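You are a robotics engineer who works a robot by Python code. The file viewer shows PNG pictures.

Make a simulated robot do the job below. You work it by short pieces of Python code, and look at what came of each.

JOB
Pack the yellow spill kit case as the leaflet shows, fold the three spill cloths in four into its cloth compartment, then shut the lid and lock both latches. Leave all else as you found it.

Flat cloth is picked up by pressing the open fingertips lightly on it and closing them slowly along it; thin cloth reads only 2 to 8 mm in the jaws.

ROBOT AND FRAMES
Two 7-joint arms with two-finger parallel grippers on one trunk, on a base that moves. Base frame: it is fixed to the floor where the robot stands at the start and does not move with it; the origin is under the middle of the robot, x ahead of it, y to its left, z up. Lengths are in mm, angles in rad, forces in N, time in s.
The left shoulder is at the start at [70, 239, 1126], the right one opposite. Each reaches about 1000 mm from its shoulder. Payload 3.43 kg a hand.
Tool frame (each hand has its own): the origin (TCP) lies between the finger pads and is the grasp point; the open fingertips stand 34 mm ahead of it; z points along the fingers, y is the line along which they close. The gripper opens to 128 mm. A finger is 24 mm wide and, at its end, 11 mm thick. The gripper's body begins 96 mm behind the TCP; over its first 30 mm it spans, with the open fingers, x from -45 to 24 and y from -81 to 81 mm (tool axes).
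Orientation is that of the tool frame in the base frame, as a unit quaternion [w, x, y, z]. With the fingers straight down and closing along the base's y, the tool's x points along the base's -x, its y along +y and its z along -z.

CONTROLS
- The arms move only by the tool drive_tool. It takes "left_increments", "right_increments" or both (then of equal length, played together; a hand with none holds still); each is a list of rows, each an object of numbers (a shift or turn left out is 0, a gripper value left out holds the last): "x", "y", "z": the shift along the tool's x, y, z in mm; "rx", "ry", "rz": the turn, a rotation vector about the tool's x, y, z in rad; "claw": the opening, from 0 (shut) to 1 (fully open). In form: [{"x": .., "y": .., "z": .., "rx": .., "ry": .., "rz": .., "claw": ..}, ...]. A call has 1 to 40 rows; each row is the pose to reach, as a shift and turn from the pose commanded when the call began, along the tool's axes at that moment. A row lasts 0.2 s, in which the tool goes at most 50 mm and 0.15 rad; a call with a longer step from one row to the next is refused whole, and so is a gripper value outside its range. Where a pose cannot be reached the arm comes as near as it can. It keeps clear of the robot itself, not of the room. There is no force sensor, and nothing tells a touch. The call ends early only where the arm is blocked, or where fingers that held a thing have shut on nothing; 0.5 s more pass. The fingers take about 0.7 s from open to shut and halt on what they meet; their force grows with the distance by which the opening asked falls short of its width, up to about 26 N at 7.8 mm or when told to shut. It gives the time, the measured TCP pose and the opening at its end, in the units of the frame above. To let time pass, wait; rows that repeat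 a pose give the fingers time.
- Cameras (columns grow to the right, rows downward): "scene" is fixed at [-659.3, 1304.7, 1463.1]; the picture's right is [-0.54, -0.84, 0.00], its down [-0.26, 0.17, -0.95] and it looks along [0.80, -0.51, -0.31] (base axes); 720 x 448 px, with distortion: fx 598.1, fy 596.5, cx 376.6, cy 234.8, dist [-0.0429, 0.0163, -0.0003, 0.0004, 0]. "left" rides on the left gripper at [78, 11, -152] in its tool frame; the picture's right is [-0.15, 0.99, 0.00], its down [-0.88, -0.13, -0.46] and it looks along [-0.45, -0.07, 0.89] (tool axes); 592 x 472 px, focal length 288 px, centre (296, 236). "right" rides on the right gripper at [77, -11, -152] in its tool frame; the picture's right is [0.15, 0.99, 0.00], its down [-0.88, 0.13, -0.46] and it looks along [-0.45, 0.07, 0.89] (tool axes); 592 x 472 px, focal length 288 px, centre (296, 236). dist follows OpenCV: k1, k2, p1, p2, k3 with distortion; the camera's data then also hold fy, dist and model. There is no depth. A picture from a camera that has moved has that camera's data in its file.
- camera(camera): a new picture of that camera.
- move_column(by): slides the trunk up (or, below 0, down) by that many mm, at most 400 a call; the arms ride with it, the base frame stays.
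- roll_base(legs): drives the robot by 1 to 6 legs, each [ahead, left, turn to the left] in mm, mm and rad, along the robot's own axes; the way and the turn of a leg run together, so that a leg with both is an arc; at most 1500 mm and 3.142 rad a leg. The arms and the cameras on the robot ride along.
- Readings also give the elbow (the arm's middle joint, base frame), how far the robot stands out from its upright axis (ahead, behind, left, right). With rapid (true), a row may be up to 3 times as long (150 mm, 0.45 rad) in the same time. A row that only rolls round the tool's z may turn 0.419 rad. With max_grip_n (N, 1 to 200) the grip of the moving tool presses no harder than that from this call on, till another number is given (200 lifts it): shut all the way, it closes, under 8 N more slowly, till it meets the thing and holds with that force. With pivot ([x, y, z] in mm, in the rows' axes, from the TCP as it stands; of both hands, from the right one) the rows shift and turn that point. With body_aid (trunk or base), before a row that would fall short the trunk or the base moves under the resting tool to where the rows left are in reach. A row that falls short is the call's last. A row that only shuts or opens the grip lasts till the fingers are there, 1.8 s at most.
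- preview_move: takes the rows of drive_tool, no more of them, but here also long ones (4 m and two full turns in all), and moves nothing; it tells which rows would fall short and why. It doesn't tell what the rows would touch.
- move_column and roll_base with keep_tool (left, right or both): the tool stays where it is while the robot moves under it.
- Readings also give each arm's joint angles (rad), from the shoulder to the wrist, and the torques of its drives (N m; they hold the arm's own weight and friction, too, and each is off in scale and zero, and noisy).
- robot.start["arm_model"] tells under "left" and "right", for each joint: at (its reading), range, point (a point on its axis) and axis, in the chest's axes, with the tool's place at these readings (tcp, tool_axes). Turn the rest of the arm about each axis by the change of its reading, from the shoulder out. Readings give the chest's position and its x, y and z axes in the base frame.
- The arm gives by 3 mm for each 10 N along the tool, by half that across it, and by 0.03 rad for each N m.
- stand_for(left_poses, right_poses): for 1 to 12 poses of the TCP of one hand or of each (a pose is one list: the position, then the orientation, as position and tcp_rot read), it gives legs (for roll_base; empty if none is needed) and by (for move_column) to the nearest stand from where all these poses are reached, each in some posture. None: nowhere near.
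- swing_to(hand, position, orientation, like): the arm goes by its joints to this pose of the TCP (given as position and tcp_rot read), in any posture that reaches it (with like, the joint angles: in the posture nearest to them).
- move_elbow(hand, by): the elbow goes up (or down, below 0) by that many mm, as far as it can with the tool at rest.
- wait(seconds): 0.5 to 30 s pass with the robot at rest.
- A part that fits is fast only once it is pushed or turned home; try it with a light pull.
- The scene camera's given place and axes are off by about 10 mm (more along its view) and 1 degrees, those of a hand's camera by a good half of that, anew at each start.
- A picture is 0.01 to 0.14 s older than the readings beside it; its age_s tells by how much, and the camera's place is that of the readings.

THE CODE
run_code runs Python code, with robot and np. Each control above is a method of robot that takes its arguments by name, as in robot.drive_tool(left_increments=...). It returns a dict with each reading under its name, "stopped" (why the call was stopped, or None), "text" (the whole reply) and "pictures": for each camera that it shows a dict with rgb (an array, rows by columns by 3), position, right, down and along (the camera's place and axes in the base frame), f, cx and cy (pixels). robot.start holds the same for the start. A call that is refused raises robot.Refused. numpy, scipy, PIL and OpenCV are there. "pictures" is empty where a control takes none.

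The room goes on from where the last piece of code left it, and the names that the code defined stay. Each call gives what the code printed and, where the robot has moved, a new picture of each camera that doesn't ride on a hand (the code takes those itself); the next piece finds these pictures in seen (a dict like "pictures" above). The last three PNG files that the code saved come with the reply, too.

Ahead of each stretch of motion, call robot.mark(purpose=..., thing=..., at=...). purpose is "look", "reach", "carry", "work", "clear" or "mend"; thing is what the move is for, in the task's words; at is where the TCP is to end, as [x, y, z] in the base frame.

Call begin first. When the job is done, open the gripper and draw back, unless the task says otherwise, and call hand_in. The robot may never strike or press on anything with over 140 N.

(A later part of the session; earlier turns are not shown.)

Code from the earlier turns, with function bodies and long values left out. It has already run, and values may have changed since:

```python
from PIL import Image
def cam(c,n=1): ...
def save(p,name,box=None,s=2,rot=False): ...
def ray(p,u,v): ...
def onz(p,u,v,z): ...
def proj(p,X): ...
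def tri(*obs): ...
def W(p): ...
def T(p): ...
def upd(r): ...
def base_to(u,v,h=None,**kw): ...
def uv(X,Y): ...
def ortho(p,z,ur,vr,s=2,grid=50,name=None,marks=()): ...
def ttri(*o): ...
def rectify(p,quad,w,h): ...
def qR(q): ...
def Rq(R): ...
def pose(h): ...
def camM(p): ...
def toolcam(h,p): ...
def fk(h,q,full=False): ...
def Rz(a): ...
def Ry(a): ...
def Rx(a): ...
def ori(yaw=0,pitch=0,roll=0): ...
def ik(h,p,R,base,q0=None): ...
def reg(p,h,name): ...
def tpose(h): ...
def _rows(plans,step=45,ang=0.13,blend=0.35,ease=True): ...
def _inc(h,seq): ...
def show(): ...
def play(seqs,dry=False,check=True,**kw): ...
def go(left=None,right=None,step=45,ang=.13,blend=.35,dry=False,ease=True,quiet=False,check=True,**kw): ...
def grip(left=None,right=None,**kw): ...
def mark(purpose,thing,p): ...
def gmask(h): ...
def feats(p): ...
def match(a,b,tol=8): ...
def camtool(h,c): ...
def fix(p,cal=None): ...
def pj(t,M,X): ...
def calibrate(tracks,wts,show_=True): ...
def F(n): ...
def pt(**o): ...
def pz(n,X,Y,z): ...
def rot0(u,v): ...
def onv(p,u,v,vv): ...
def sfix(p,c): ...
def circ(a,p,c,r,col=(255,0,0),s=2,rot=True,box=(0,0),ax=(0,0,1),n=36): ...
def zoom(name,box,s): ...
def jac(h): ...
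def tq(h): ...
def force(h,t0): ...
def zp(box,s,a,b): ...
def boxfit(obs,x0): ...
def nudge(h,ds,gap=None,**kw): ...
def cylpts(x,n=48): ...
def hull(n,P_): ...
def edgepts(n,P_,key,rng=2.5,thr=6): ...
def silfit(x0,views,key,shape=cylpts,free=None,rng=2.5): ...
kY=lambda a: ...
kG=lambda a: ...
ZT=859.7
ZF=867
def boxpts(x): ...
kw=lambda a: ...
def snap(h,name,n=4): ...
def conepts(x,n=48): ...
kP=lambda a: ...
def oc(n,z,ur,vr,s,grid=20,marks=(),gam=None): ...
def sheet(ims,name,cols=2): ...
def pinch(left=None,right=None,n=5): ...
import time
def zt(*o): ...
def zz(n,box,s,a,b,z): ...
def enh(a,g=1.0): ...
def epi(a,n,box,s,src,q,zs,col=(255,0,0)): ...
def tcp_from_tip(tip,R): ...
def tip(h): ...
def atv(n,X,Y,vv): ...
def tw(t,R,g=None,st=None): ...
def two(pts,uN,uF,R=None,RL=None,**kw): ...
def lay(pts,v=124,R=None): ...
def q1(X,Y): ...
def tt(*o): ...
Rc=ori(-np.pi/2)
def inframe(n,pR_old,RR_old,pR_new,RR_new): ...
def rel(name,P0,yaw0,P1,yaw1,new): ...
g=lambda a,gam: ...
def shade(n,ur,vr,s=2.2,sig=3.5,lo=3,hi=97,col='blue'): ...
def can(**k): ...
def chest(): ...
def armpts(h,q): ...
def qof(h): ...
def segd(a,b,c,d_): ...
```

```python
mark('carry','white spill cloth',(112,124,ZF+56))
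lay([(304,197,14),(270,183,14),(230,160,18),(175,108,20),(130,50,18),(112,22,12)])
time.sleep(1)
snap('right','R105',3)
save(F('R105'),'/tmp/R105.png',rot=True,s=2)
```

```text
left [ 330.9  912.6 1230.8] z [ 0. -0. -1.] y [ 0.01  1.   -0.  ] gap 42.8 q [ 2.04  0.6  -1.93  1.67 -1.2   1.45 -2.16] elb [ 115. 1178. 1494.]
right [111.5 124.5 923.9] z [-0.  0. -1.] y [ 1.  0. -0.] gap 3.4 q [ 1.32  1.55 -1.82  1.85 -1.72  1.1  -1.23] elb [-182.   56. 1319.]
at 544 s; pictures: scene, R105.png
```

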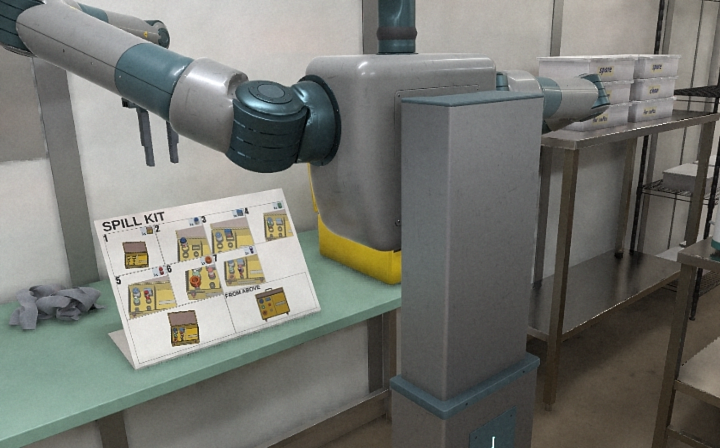

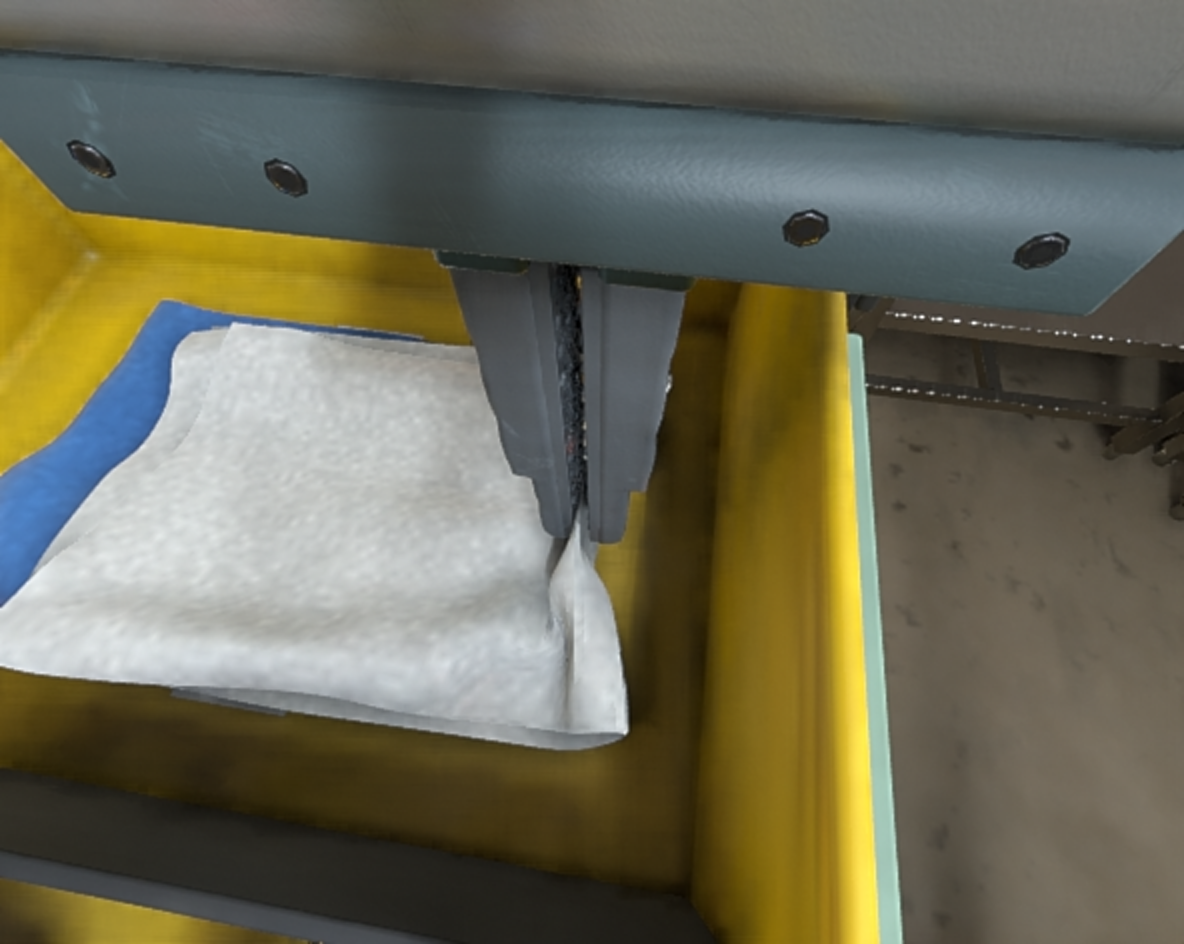

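```python
lay([(110,15,8)])
mark('clear','white spill cloth',(190,100,ZF+250))
grip(right=22)
go(right=[tw((102,124,ZF+28),Rc,24,12),tw((112,124,ZF+110),Rc,30,30),tw((195,75,ZF+205),Rc,100,35)])
time.sleep(1)
snap('right','R106',3)
save(F('R106'),'/tmp/R106.png',rot=True,s=2)
Image.fromarray(oc('R106',ZF+12,(40,400),(0,260),2.5)).save('/tmp/a1.png')
```

```text
left [ 331.   912.6 1230.8] z [ 0. -0. -1.] y [ 0.01  1.   -0.  ] gap 42.8 q [ 2.04  0.6  -1.93  1.67 -1.2   1.45 -2.16] elb [ 115. 1178. 1494.]
right [110.1 123.9 916.5] z [ 0. -0. -1.] y [ 1. -0.  0.] gap 3.5 q [ 1.31  1.55 -1.82  1.85 -1.74  1.08 -1.22] elb [-181.   56. 1318.]
gaps 42.8 21.4
left [ 330.9  912.2 1230.9] z [ 0. -0. -1.] y [ 0.01  1.   -0.  ] gap 42.8 q [ 2.04  0.6  -1.92  1.68 -1.2   1.46 -2.16] elb [ 115. 1179. 1493.]
right [ 194.4   74.2 1106.9] z [ 0.    0.01 -1.  ] y [1. 0. 0.] gap 99.5 q [ 1.65  1.48 -1.63  1.62 -1.56  1.58 -1.43] elb [-149.   60. 1340.]
at 548 s; pictures: scene, R106.png, a1.png
```

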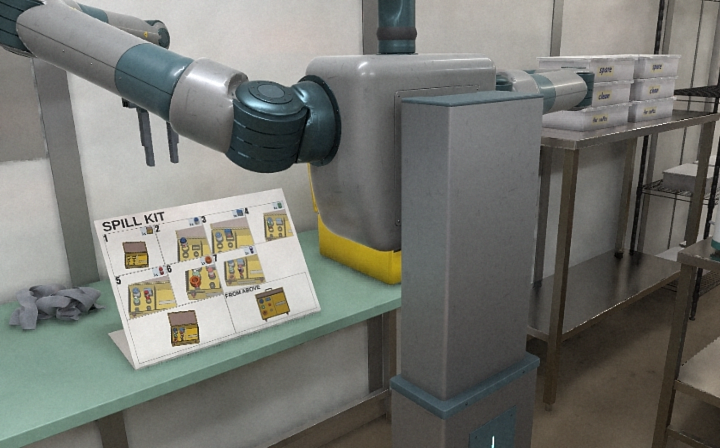

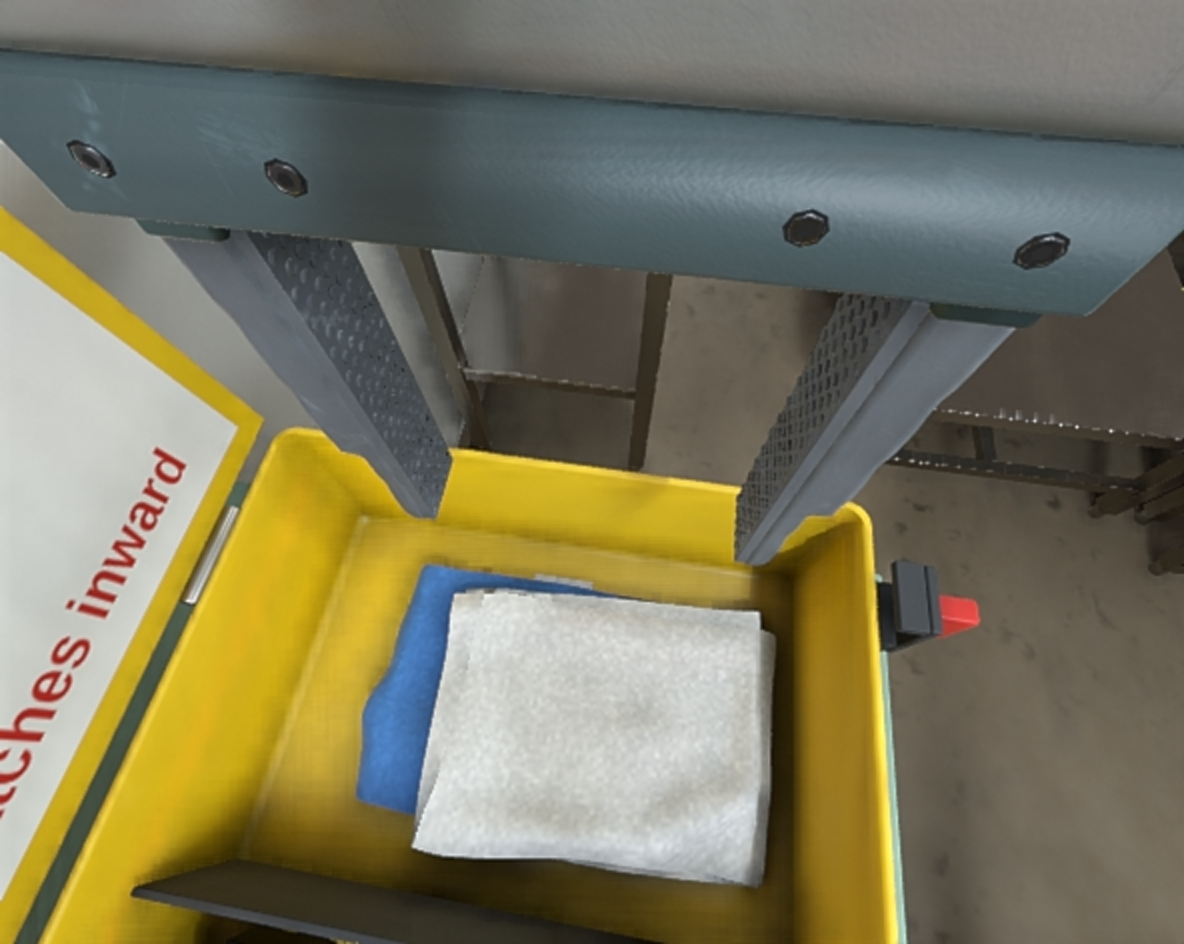

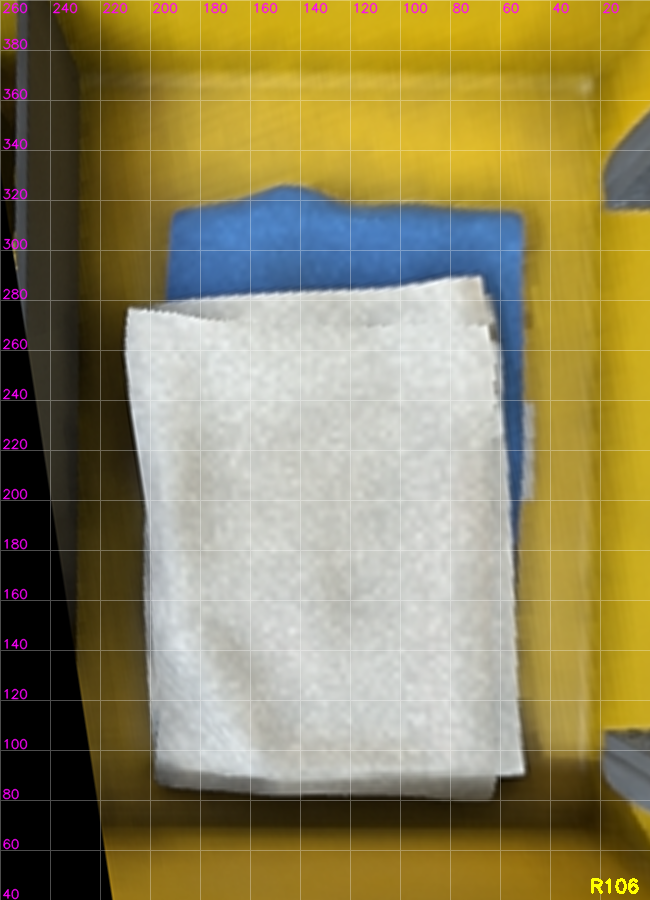

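```python
G=lambda a:enh(g(a,.75))
sheet([G(zoom('L71',(80,255,520,472),2.1)),G(zoom('L81',(470,80,592,240),2.85)),G(zoom('R102',(0,100,190,260),2.85)),G(zoom('L82',(240,100,500,260),2.85)),G(zoom('L80',(370,190,540,310),3.8)),G(zoom('L77',(360,160,500,285),3.65))],'/tmp/s.png',3)
print([ (n,T(np.array(F(n)['position'])).round()) for n in('L71','L81','R102','L82','L80','L77','L83')])
```

```text
[('L71', array([ 436., 1154., 1041.])), ('L81', array([ 309., 1483., 1090.])), ('R102', array([ 188., 1355., 1146.])), ('L82', array([ 304., 1243., 1053.])), ('L80', array([ 306., 1433., 1343.])), ('L77', array([ 258., 1484., 1110.])), ('L83', array([ 263., 1344., 1212.]))]
at 548 s; pictures: none, as the robot has not moved
```

```python
ims=[G(zoom('L71',(80,255,520,472),2.0)),G(zoom('L81',(470,80,592,240),2.7)),G(zoom('R102',(0,100,190,260),2.7)),G(zoom('L82',(240,100,500,260),2.85)),G(zoom('L80',(370,190,540,310),3.8)),G(zoom('L77',(360,160,500,285),3.65))]
def row(l):
    h=max(a.shape[0] for a in l); return np.hstack([np.pad(a,((0,h-a.shape[0]),(0,4),(0,0))) for a in l])
Image.fromarray(row(ims[:3])).save('/tmp/g1.png'); Image.fromarray(row(ims[3:])).save('/tmp/g2.png')
```

```text
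at 548 s; pictures: g1.png, g2.png
```

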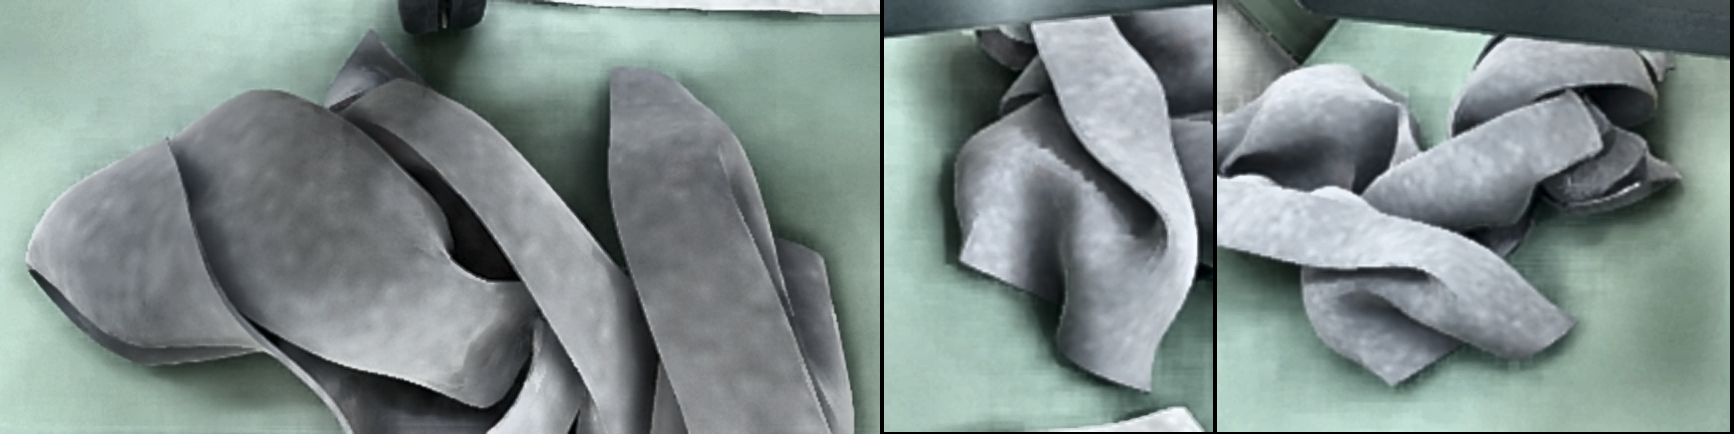

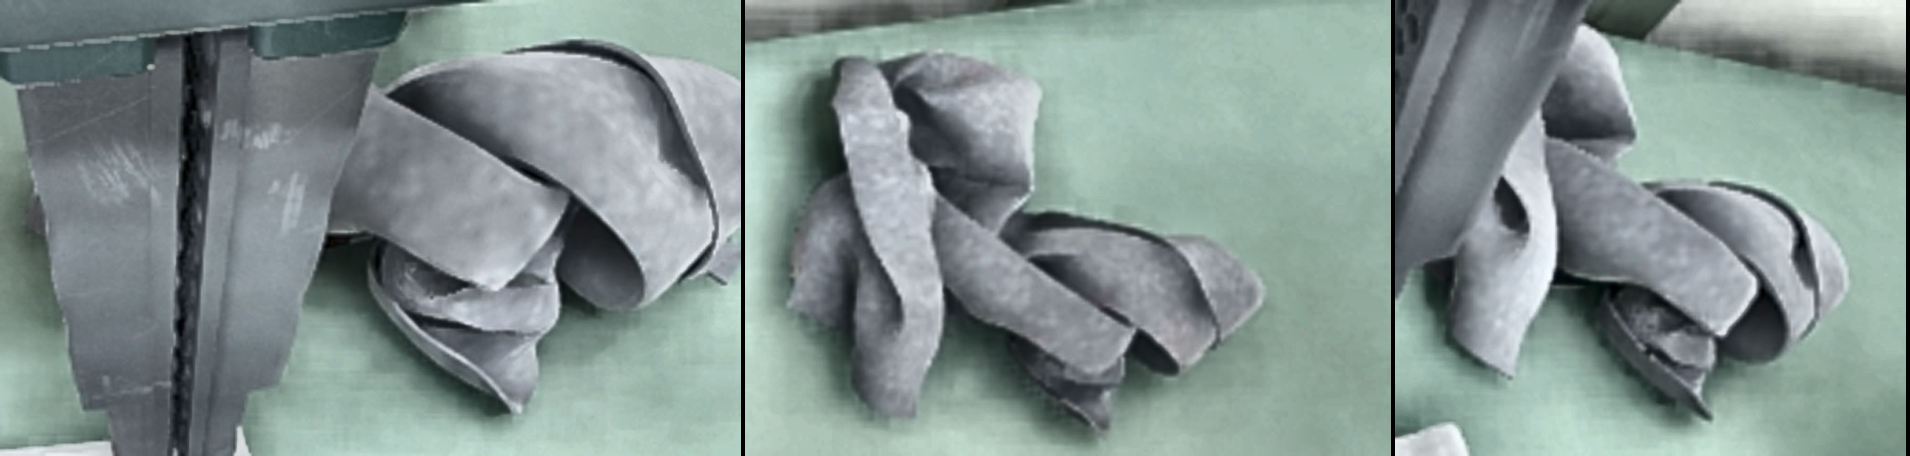

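```python
mark('reach','grey spill cloth',(445,1245,894))
go(right=[((190,300,1220),ori(-.8),70),((150,460,1270),ori(.2,.1),60)],ang=.14)
snap('right','R107',3); snap('left','L91',3)
base_to(-295,1240,0.121)
go(left=[((400,1350,1120),ori(0,0,-.1),44),((445,1275,985),ori(0,0,-.25),44)])
time.sleep(.3)
snap('left','L92',4)
save(F('R107'),'/tmp/R107.png',rot=True,s=2)
Image.fromarray(G(zoom('L92',(200,120,480,360),4.2))).save('/tmp/L92.png')
```

```text
left [ 331.2  913.1 1230.7] z [ 0. -0. -1.] y [ 0.01  1.   -0.  ] gap 42.8 q [ 2.04  0.6  -1.92  1.68 -1.2   1.46 -2.16] elb [ 115. 1178. 1493.]
right [ 149.7  461.4 1269. ] z [ 0.1   0.02 -0.99] y [-0.2   0.98 -0.  ] gap 61.7 q [ 1.89  0.99 -1.39  2.29 -1.23  1.74 -1.99] elb [  28.  144. 1424.]
base [-289.88 1252.77    0.  ] 0.114
left [ 445.1 1274.7  984.6] z [ 0.   -0.25 -0.97] y [ 0.    0.97 -0.25] gap 42.8 q [ 1.54  0.24 -1.88  1.11 -1.28  1.09 -2.35] elb [ 205. 1560. 1311.]
right [ 147.2  984.7 1268.3] z [ 0.1   0.01 -0.99] y [-0.18  0.98 -0.  ] gap 61.7 q [ 1.89  0.99 -1.39  2.3  -1.23  1.74 -1.99] elb [  21.  670. 1424.]
at 558 s; pictures: scene, R107.png, L92.png
```

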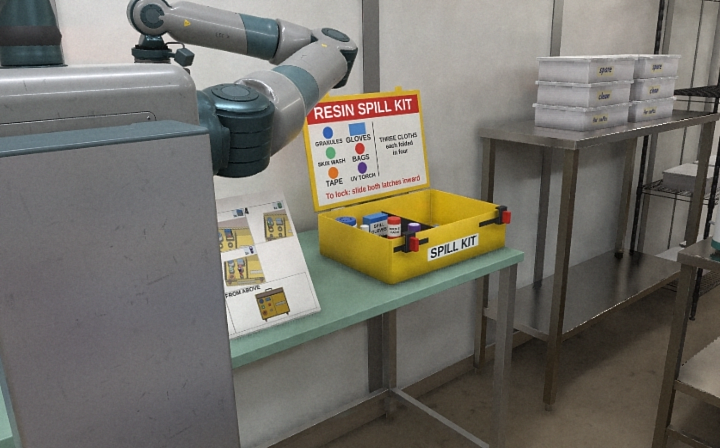

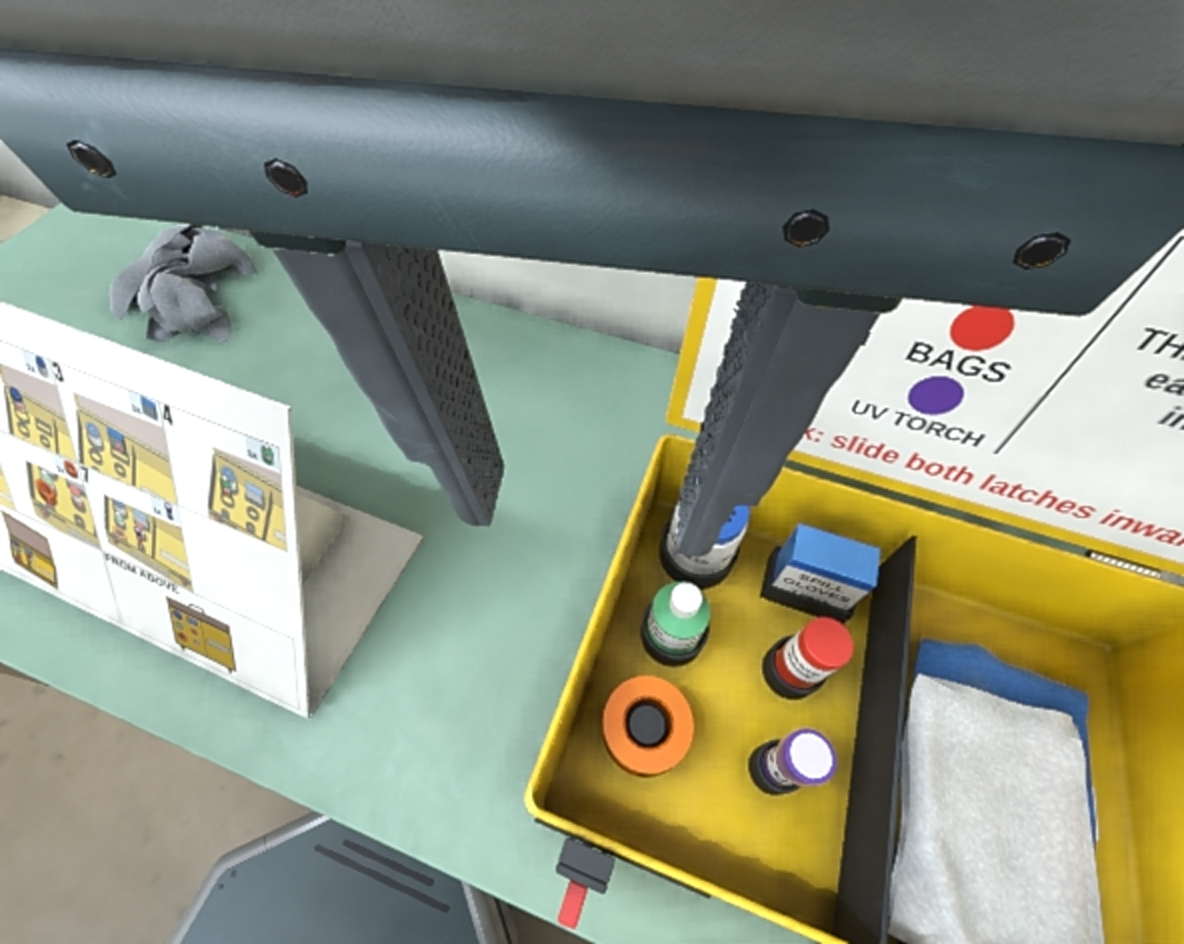

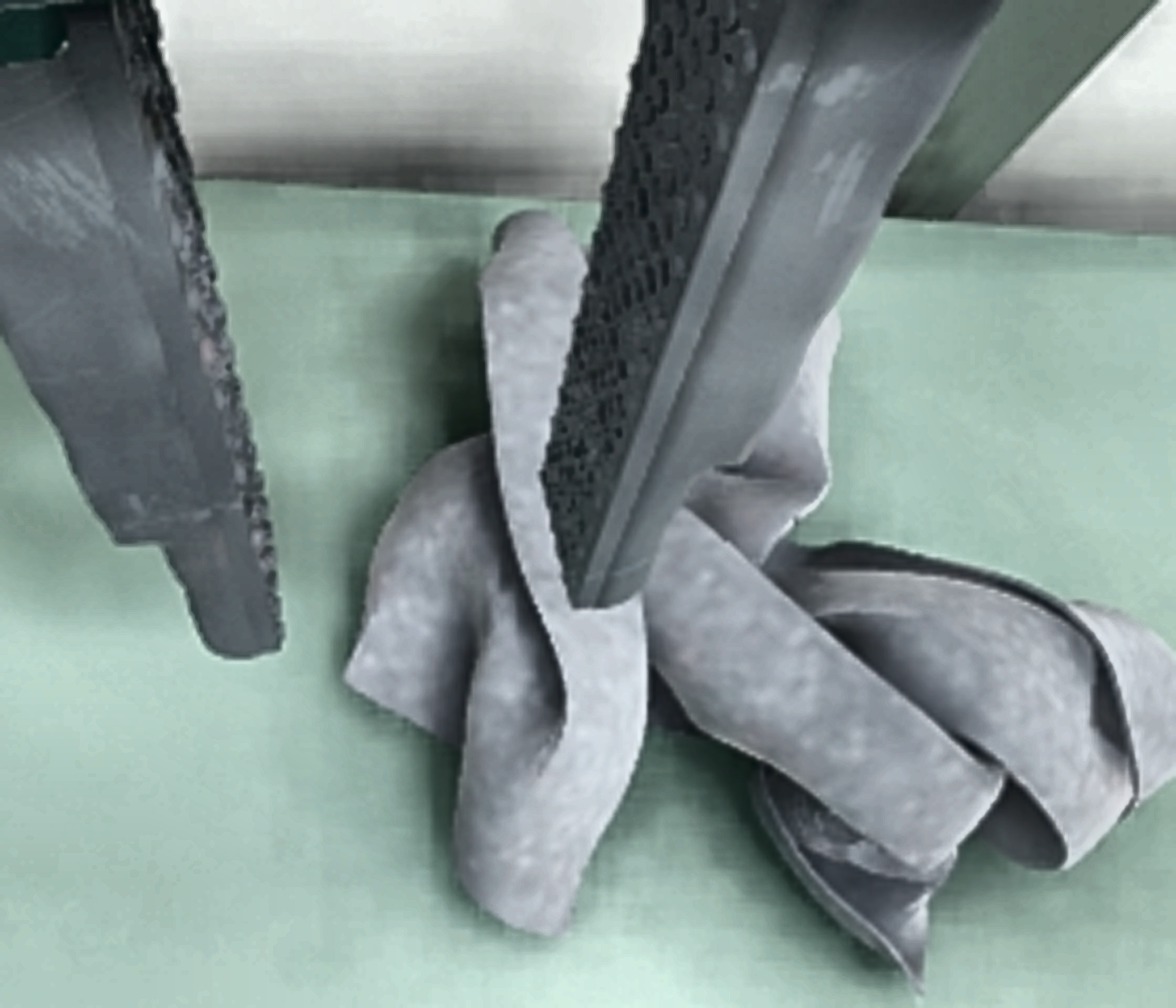

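```python
print(zt(('L81',(470,80),2.7,78,262),('R102',(0,100),2.7,178,385)))
print(zt(('L92',(200,120),4.2,345,680),('R102',(0,100),2.7,178,385),('L81',(470,80),2.7,78,262)))
for z in (862,866,870): print(zz('L92',(200,120),4.2,345,680,z))
print('strap tip',zt(('L92',(200,120),4.2,562,935),('R102',(0,100),2.7,360,320),('L81',(470,80),2.7,266,392)))
print('notch',zt(('L92',(200,120),4.2,565,715),('L81',(470,80),2.7,283,232)))
Image.fromarray(oc('L92',ZT+6,(380,520),(1160,1300),6,grid=10)).save('/tmp/a1.png')
```

```text
(array([ 455.2, 1259.1,  865.5]), [0.0, 0.0])
(array([ 456.1, 1257.8,  864.5]), [0.8, 0.8, 0.2])
[ 456.9 1256.4  862. ]
[ 455.6 1257.5  866. ]
[ 454.2 1258.5  870. ]
strap tip (array([ 397.6, 1217.4,  861.4]), [0.4, 0.5, 0.6])
notch (array([ 434.7, 1222.5,  898.7]), [0.3, 0.3])
at 558 s; pictures: a1.png
```

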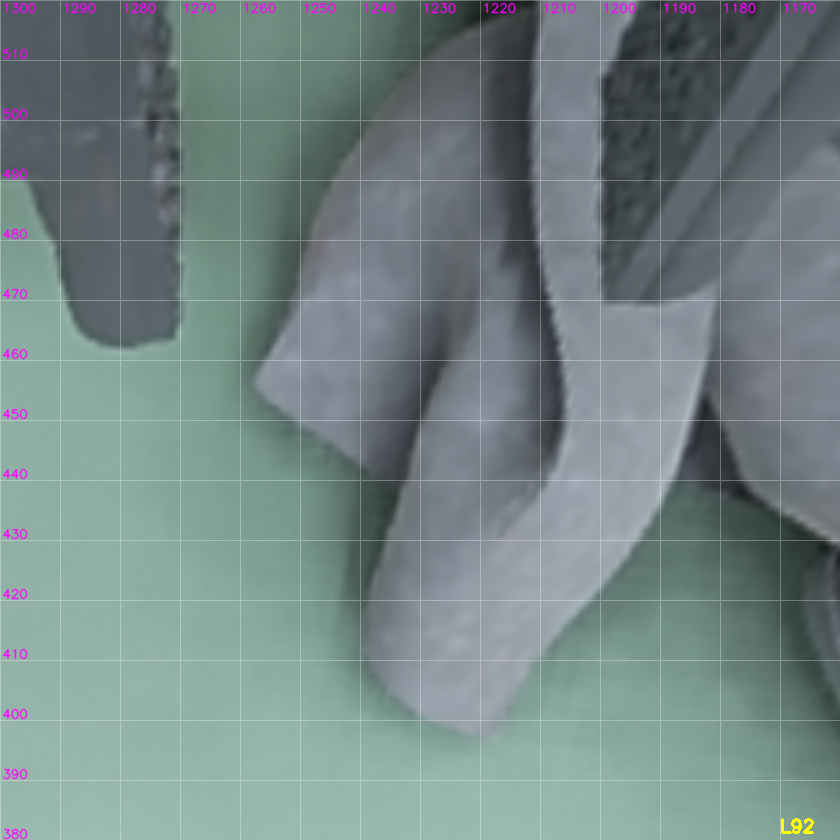

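```python
R=ori(.24,0,-.1)
go(left=[tw((455,1265,900),R,36,25),tw((455.5,1261,873),R,36,12),tw((458,1250.5,867),R,36,8),tw((458,1250.5,861.5),R,36,8)],blend=.2)
snap('left','L93',3)
pinch(left=True,n=5)
snap('left','L94',3)
Image.fromarray(np.hstack([G(zoom('L93',(220,170,400,350),4)),G(zoom('L94',(220,170,400,350),4))])).save('/tmp/a1.png')
```

```text
left [ 457.3 1253.   896.5] z [ 0.03 -0.1  -0.99] y [-0.24  0.96 -0.1 ] gap 34.8 q [ 1.42  0.05 -1.97  0.84 -1.35  1.08 -2.12] elb [ 205. 1479. 1261.]
right [ 147.3  984.2 1268.2] z [ 0.1   0.02 -0.99] y [-0.18  0.98 -0.  ] gap 61.7 q [ 1.89  0.99 -1.4   2.3  -1.23  1.74 -1.98] elb [  22.  669. 1424.]
gaps 2.5 61.7 [ 458.1 1253.   896.2] [ 147.3  984.  1268.1]
at 562 s; pictures: scene, a1.png
```

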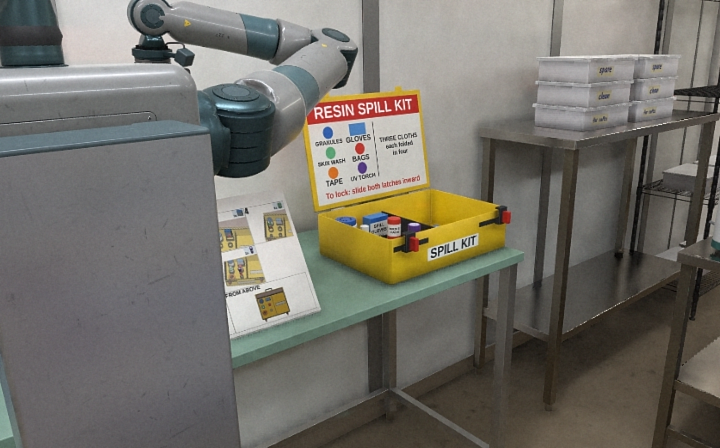

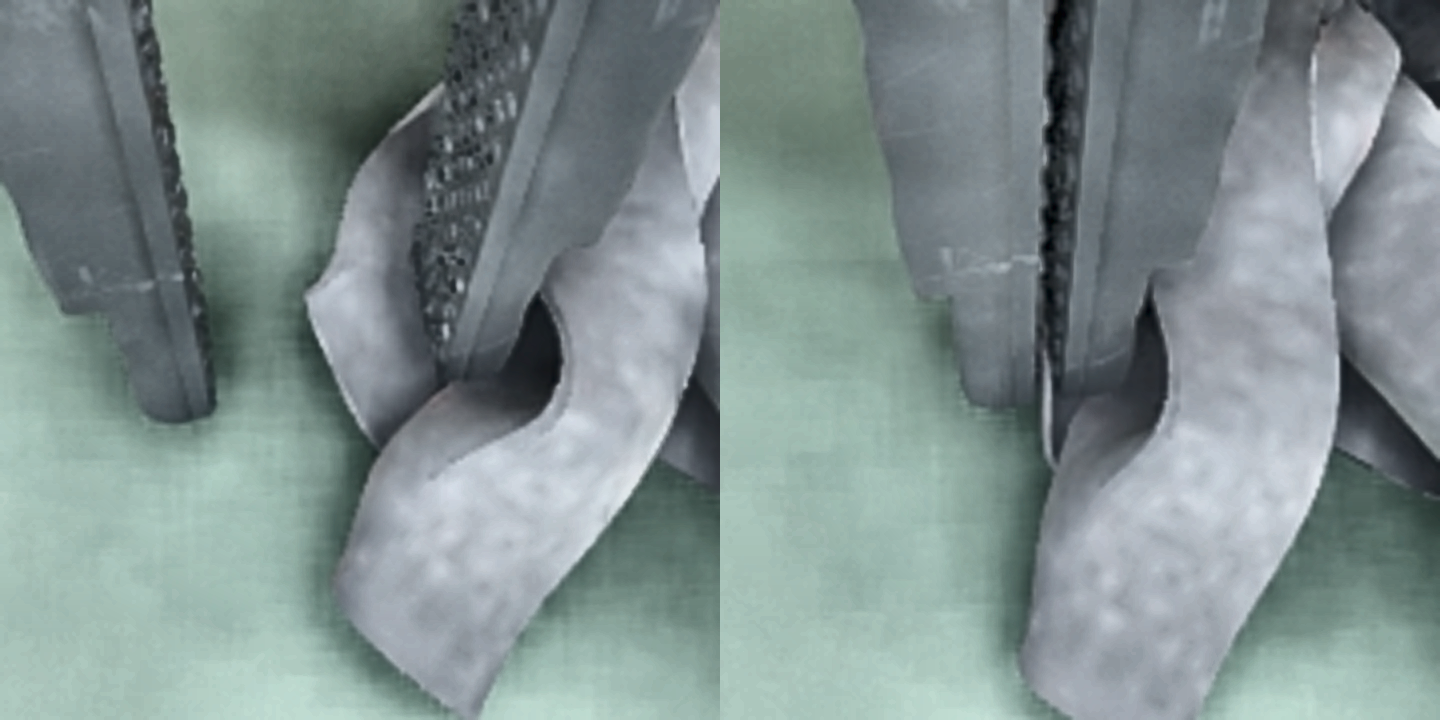

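```python
mark('work','grey spill cloth',(275,1350,1360))
go(left=[((445,1265,1020),ori(.2),None,25),((360,1310,1230),ori(.1),None,32),((275,1350,1362),ori(0),None,25)],right=[(None,None),((135,1020,1255),ori(.5,.3),65),((115,1060,1250),ori(.8,.45),70)])
time.sleep(2.7); time.sleep(0.05)
snap('left','L95',3); snap('right','R108',3)
Image.fromarray(np.hstack([G(zoom('L95',(220,200,390,400),4.5)),G(zoom('R108',(190,110,360,310),4.5))])).save('/tmp/a1.png')
```

```text
NOT MOVED: right hand would fall short: row 17, 18, 19, 20 (row 17: joint 4 at its end (1 is at the shoulder); short by 4.0 mm and 0.035 rad; the last pose is in reach with the trunk moved by -50.0 mm; with body_aid the robot looks for a place from which the rows are in reach)
Traceback (most recent call last):
  File "code165", line 2, in <module>
    go(left=[((445,1265,1020),ori(.2),None,25),((360,1310,1230),ori(.1),None,32),((275,1350,1362),ori(0),None,25)],right=[(None,None),((135,1020,1255),ori(.5,.3),65),((115,1060,1250),ori(.8,.45),70)])
    ~~^^^^^^^^^^^^^^^^^^^^^^^^^^^^^^^^^^^^^^^^^^^^^^^^^^^^^^^^^^^^^^^^^^^^^^^^^^^^^^^^^^^^^^^^^^^^^^^^^^^^^^^^^^^^^^^^^^^^^^^^^^^^^^^^^^^^^^^^^^^^^^^^^^^^^^^^^^^^^^^^^^^^^^^^^^^^^^^^^^^^^^^^^^^^^^^^^^
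  File "code10", line 70, in go
    r=play(_rows(plans,step,ang,blend,ease),dry,check,**kw)
  File "code10", line 64, in play
    if 'short' in t and 'would fall short' in t: print('NOT MOVED:',t); raise RuntimeError('unreachable')
                                                                        ^^^^^^^^^^^^^^^^^^^^^^^^^^^^^^^^^
RuntimeError: unreachable
at 562 s; pictures: scene
```

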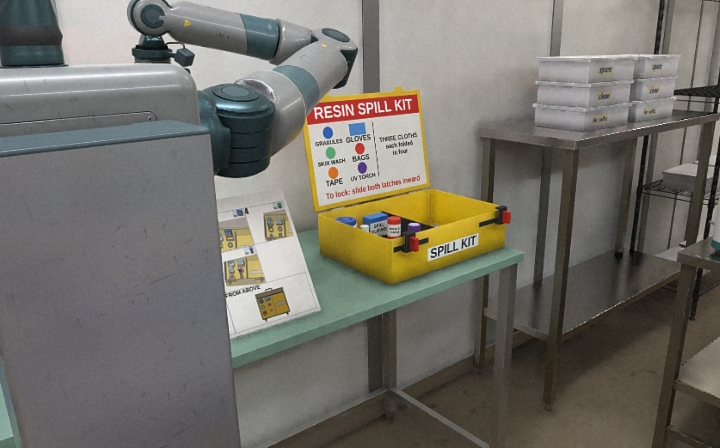

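```python
go(left=[((445,1265,1020),ori(.2),None,25),((360,1310,1230),ori(.1),None,32),((275,1350,1362),ori(0),None,25)],right=[(None,None),((142,1020,1268),ori(.5,.2),65),((138,1055,1265),ori(.8,.3),70)])
time.sleep(2.7)
snap('left','L95',3); snap('right','R108',3)
Image.fromarray(np.hstack([G(zoom('L95',(220,200,390,400),4.5)),G(zoom('R108',(190,110,360,310),4.5))])).save('/tmp/a1.png')
```

```text
left [ 273.5 1352.5 1360.6] z [ 0.  0. -1.] y [0. 1. 0.] gap 2.4 q [ 2.21  0.46 -1.78  1.66 -1.01  1.61 -1.98] elb [ 108. 1650. 1567.]
right [ 138.2 1055.7 1265.4] z [ 0.2   0.21 -0.96] y [-0.72  0.69 -0.  ] gap 70.7 q [ 1.8   0.94 -1.27  2.41 -1.31  1.56 -2.43] elb [  44.  682. 1409.]
at 572 s; pictures: scene, a1.png
```

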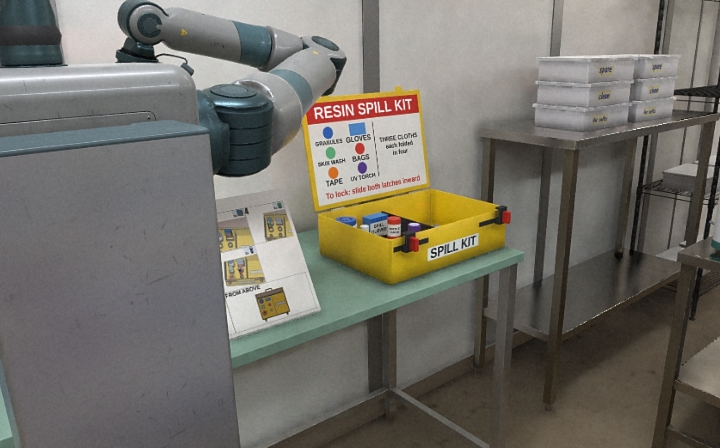

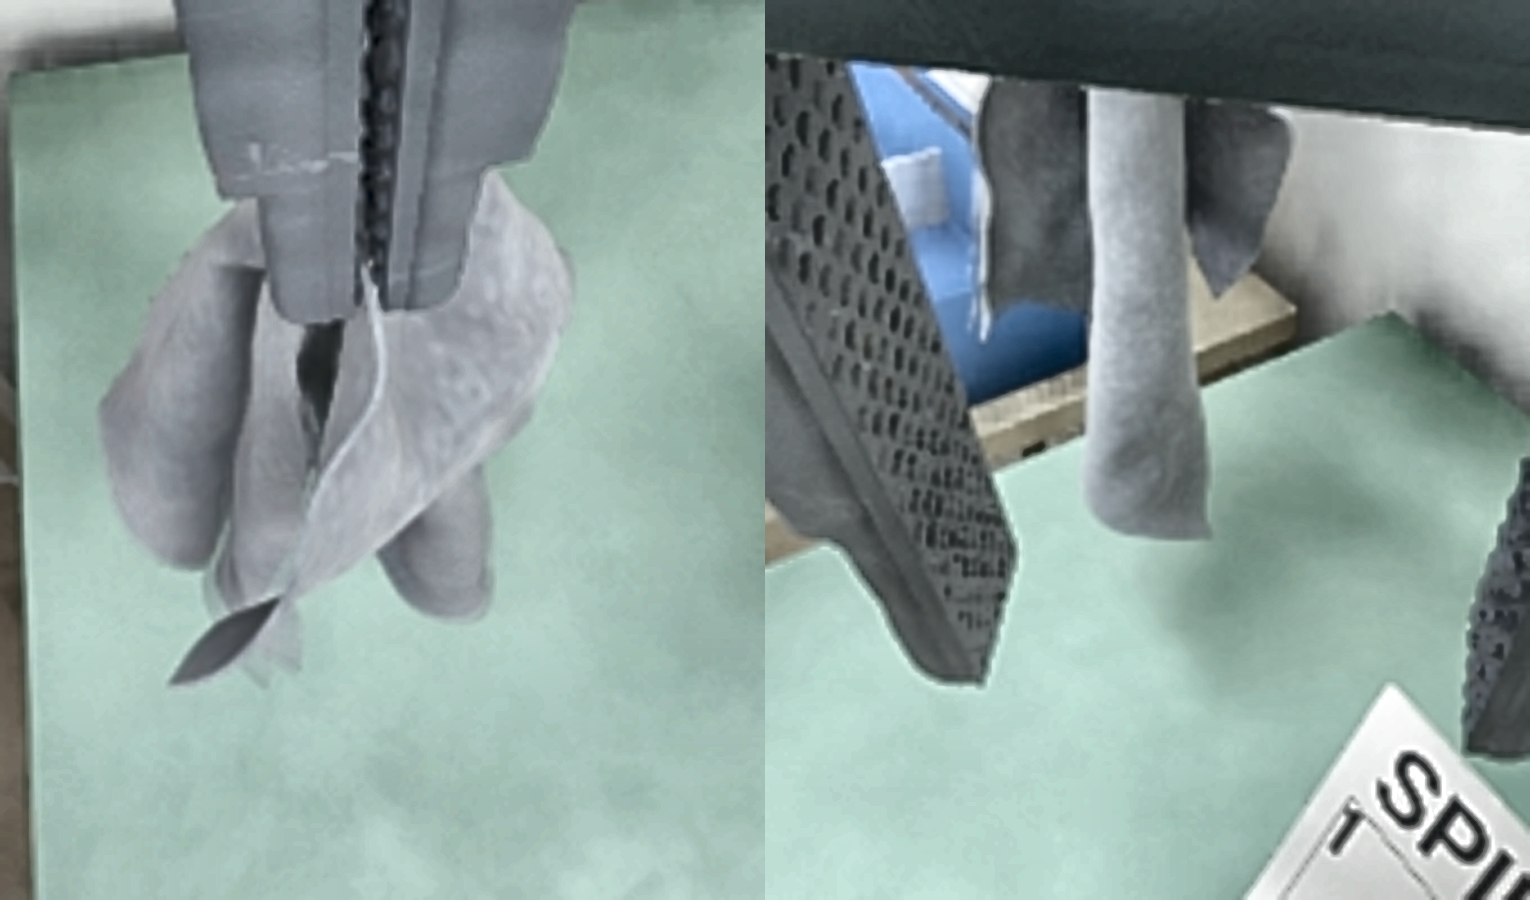

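```python
time.sleep(2.7)
snap('left','L95',3); snap('right','R108',3)
a=G(zoom('L95',(220,200,390,400),4.5)); b=G(zoom('R108',(190,110,360,310),4.5)).copy()
Image.fromarray(np.hstack([a,b])).save('/tmp/a2.png')
```

```text
at 572 s; pictures: a2.png
```

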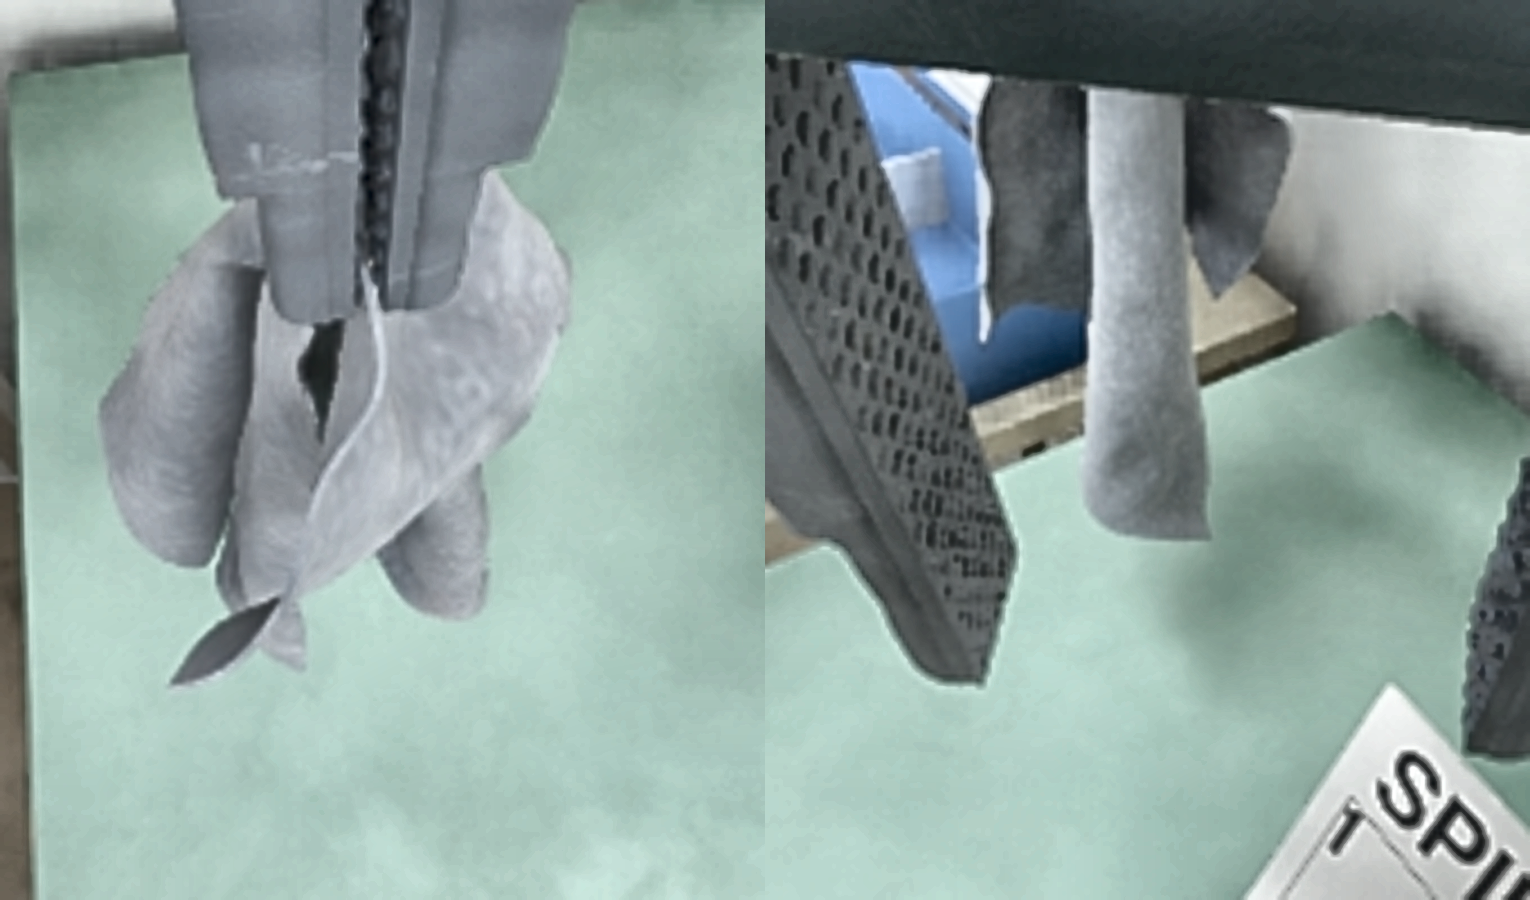

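```python
a=G(zoom('L95',(200,180,410,420),4)).copy(); b=G(zoom('R108',(190,90,360,330),4)).copy()
for (X,Y),col in(((220,340),(255,0,0)),((445,538),(0,0,255)),((452,296),(255,255,0)),((335,515),(255,0,255))):
    epi(a,'L95',(200,180),4,'R108',zp((190,110),4.5,X,Y),range(900,1140,20),col)
for (X,Y),col in(((170,685),(255,0,0)),((303,668),(0,0,255)),((450,617),(255,0,255))):
    epi(b,'R108',(190,90),4,'L95',zp((220,200),4.5,X,Y),range(900,1300,30),col)
Image.fromarray(np.hstack([a,b])).save('/tmp/a1.png')
save(F('R108'),'/tmp/R108.png',rot=True,s=2)
```

```text
at 572 s; pictures: a1.png, R108.png
```

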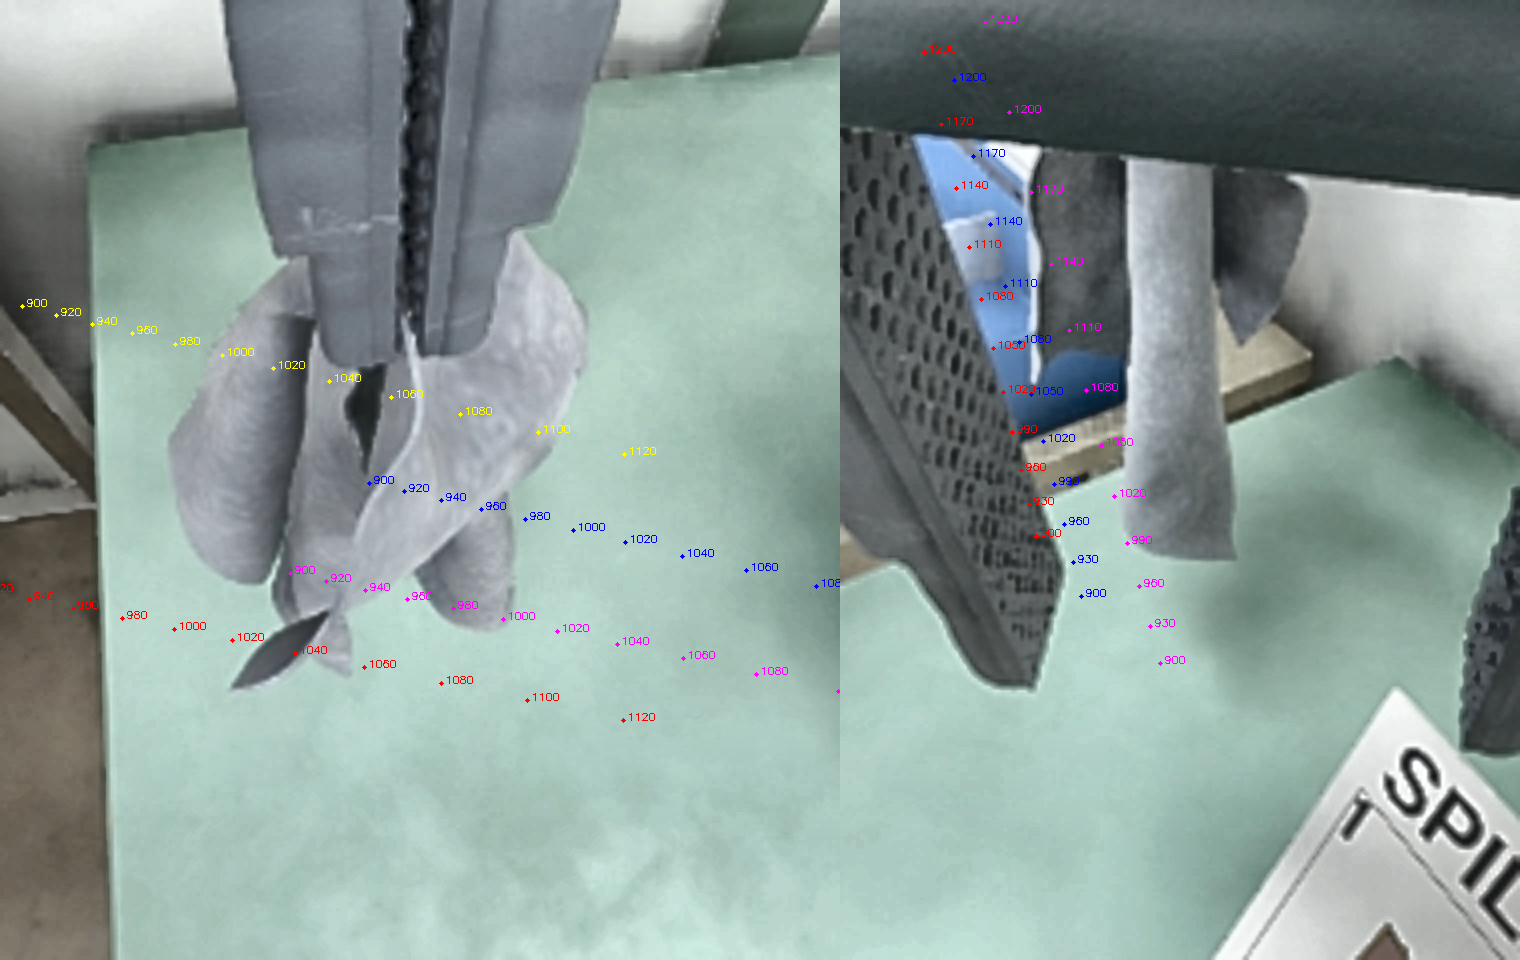

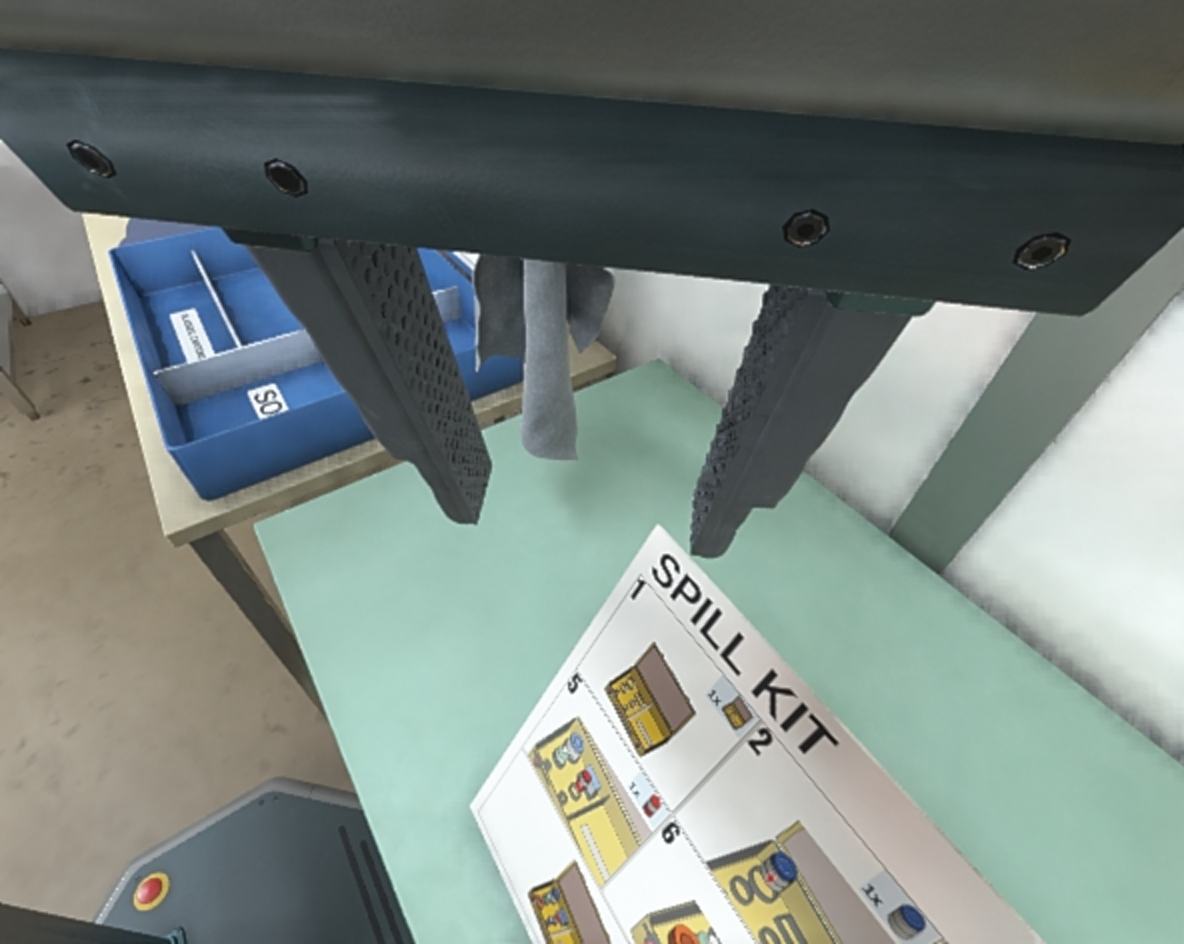

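```python
D_,e=zt(('L95',(220,200),4.5,303,668),('R108',(190,110),4.5,220,340)); print(D_,e)
yw=.1; d=np.array([np.cos(yw),np.sin(yw),0]); e_=np.array([-np.sin(yw),np.cos(yw),0]); R=ori(yw,.7)
mark('reach','grey spill cloth',tcp_from_tip(D_+14*d,R))
go(right=[((115,1180,1250),ori(.5,.35),60),((115,1300,1170),ori(.25,.5),50),tw(D_-55*d+[0,0,22],R,44,22)],step=32,ang=.14)
time.sleep(.5)
snap('left','L96',3); snap('right','R109',3)
Image.fromarray(np.hstack([G(zoom('L96',(220,200,390,400),4.5)),G(zoom('R109',(200,120,380,320),4.5))])).save('/tmp/a1.png')
```

```text
[ 246.3 1371.6 1056.2] [1.5, 1.5]
left [ 272.9 1354.9 1360.8] z [ 0. -0. -1.] y [ 0.  1. -0.] gap 2.4 q [ 2.21  0.46 -1.78  1.66 -1.01  1.61 -1.98] elb [ 107. 1650. 1567.]
right [ 171.6 1364.3 1103.9] z [ 0.64  0.06 -0.76] y [-0.09  1.   -0.  ] gap 43.7 q [ 1.69 -0.1  -1.81  2.19 -2.19  1.73 -0.93] elb [ 199. 1081. 1377.]
at 576 s; pictures: scene, a1.png
```

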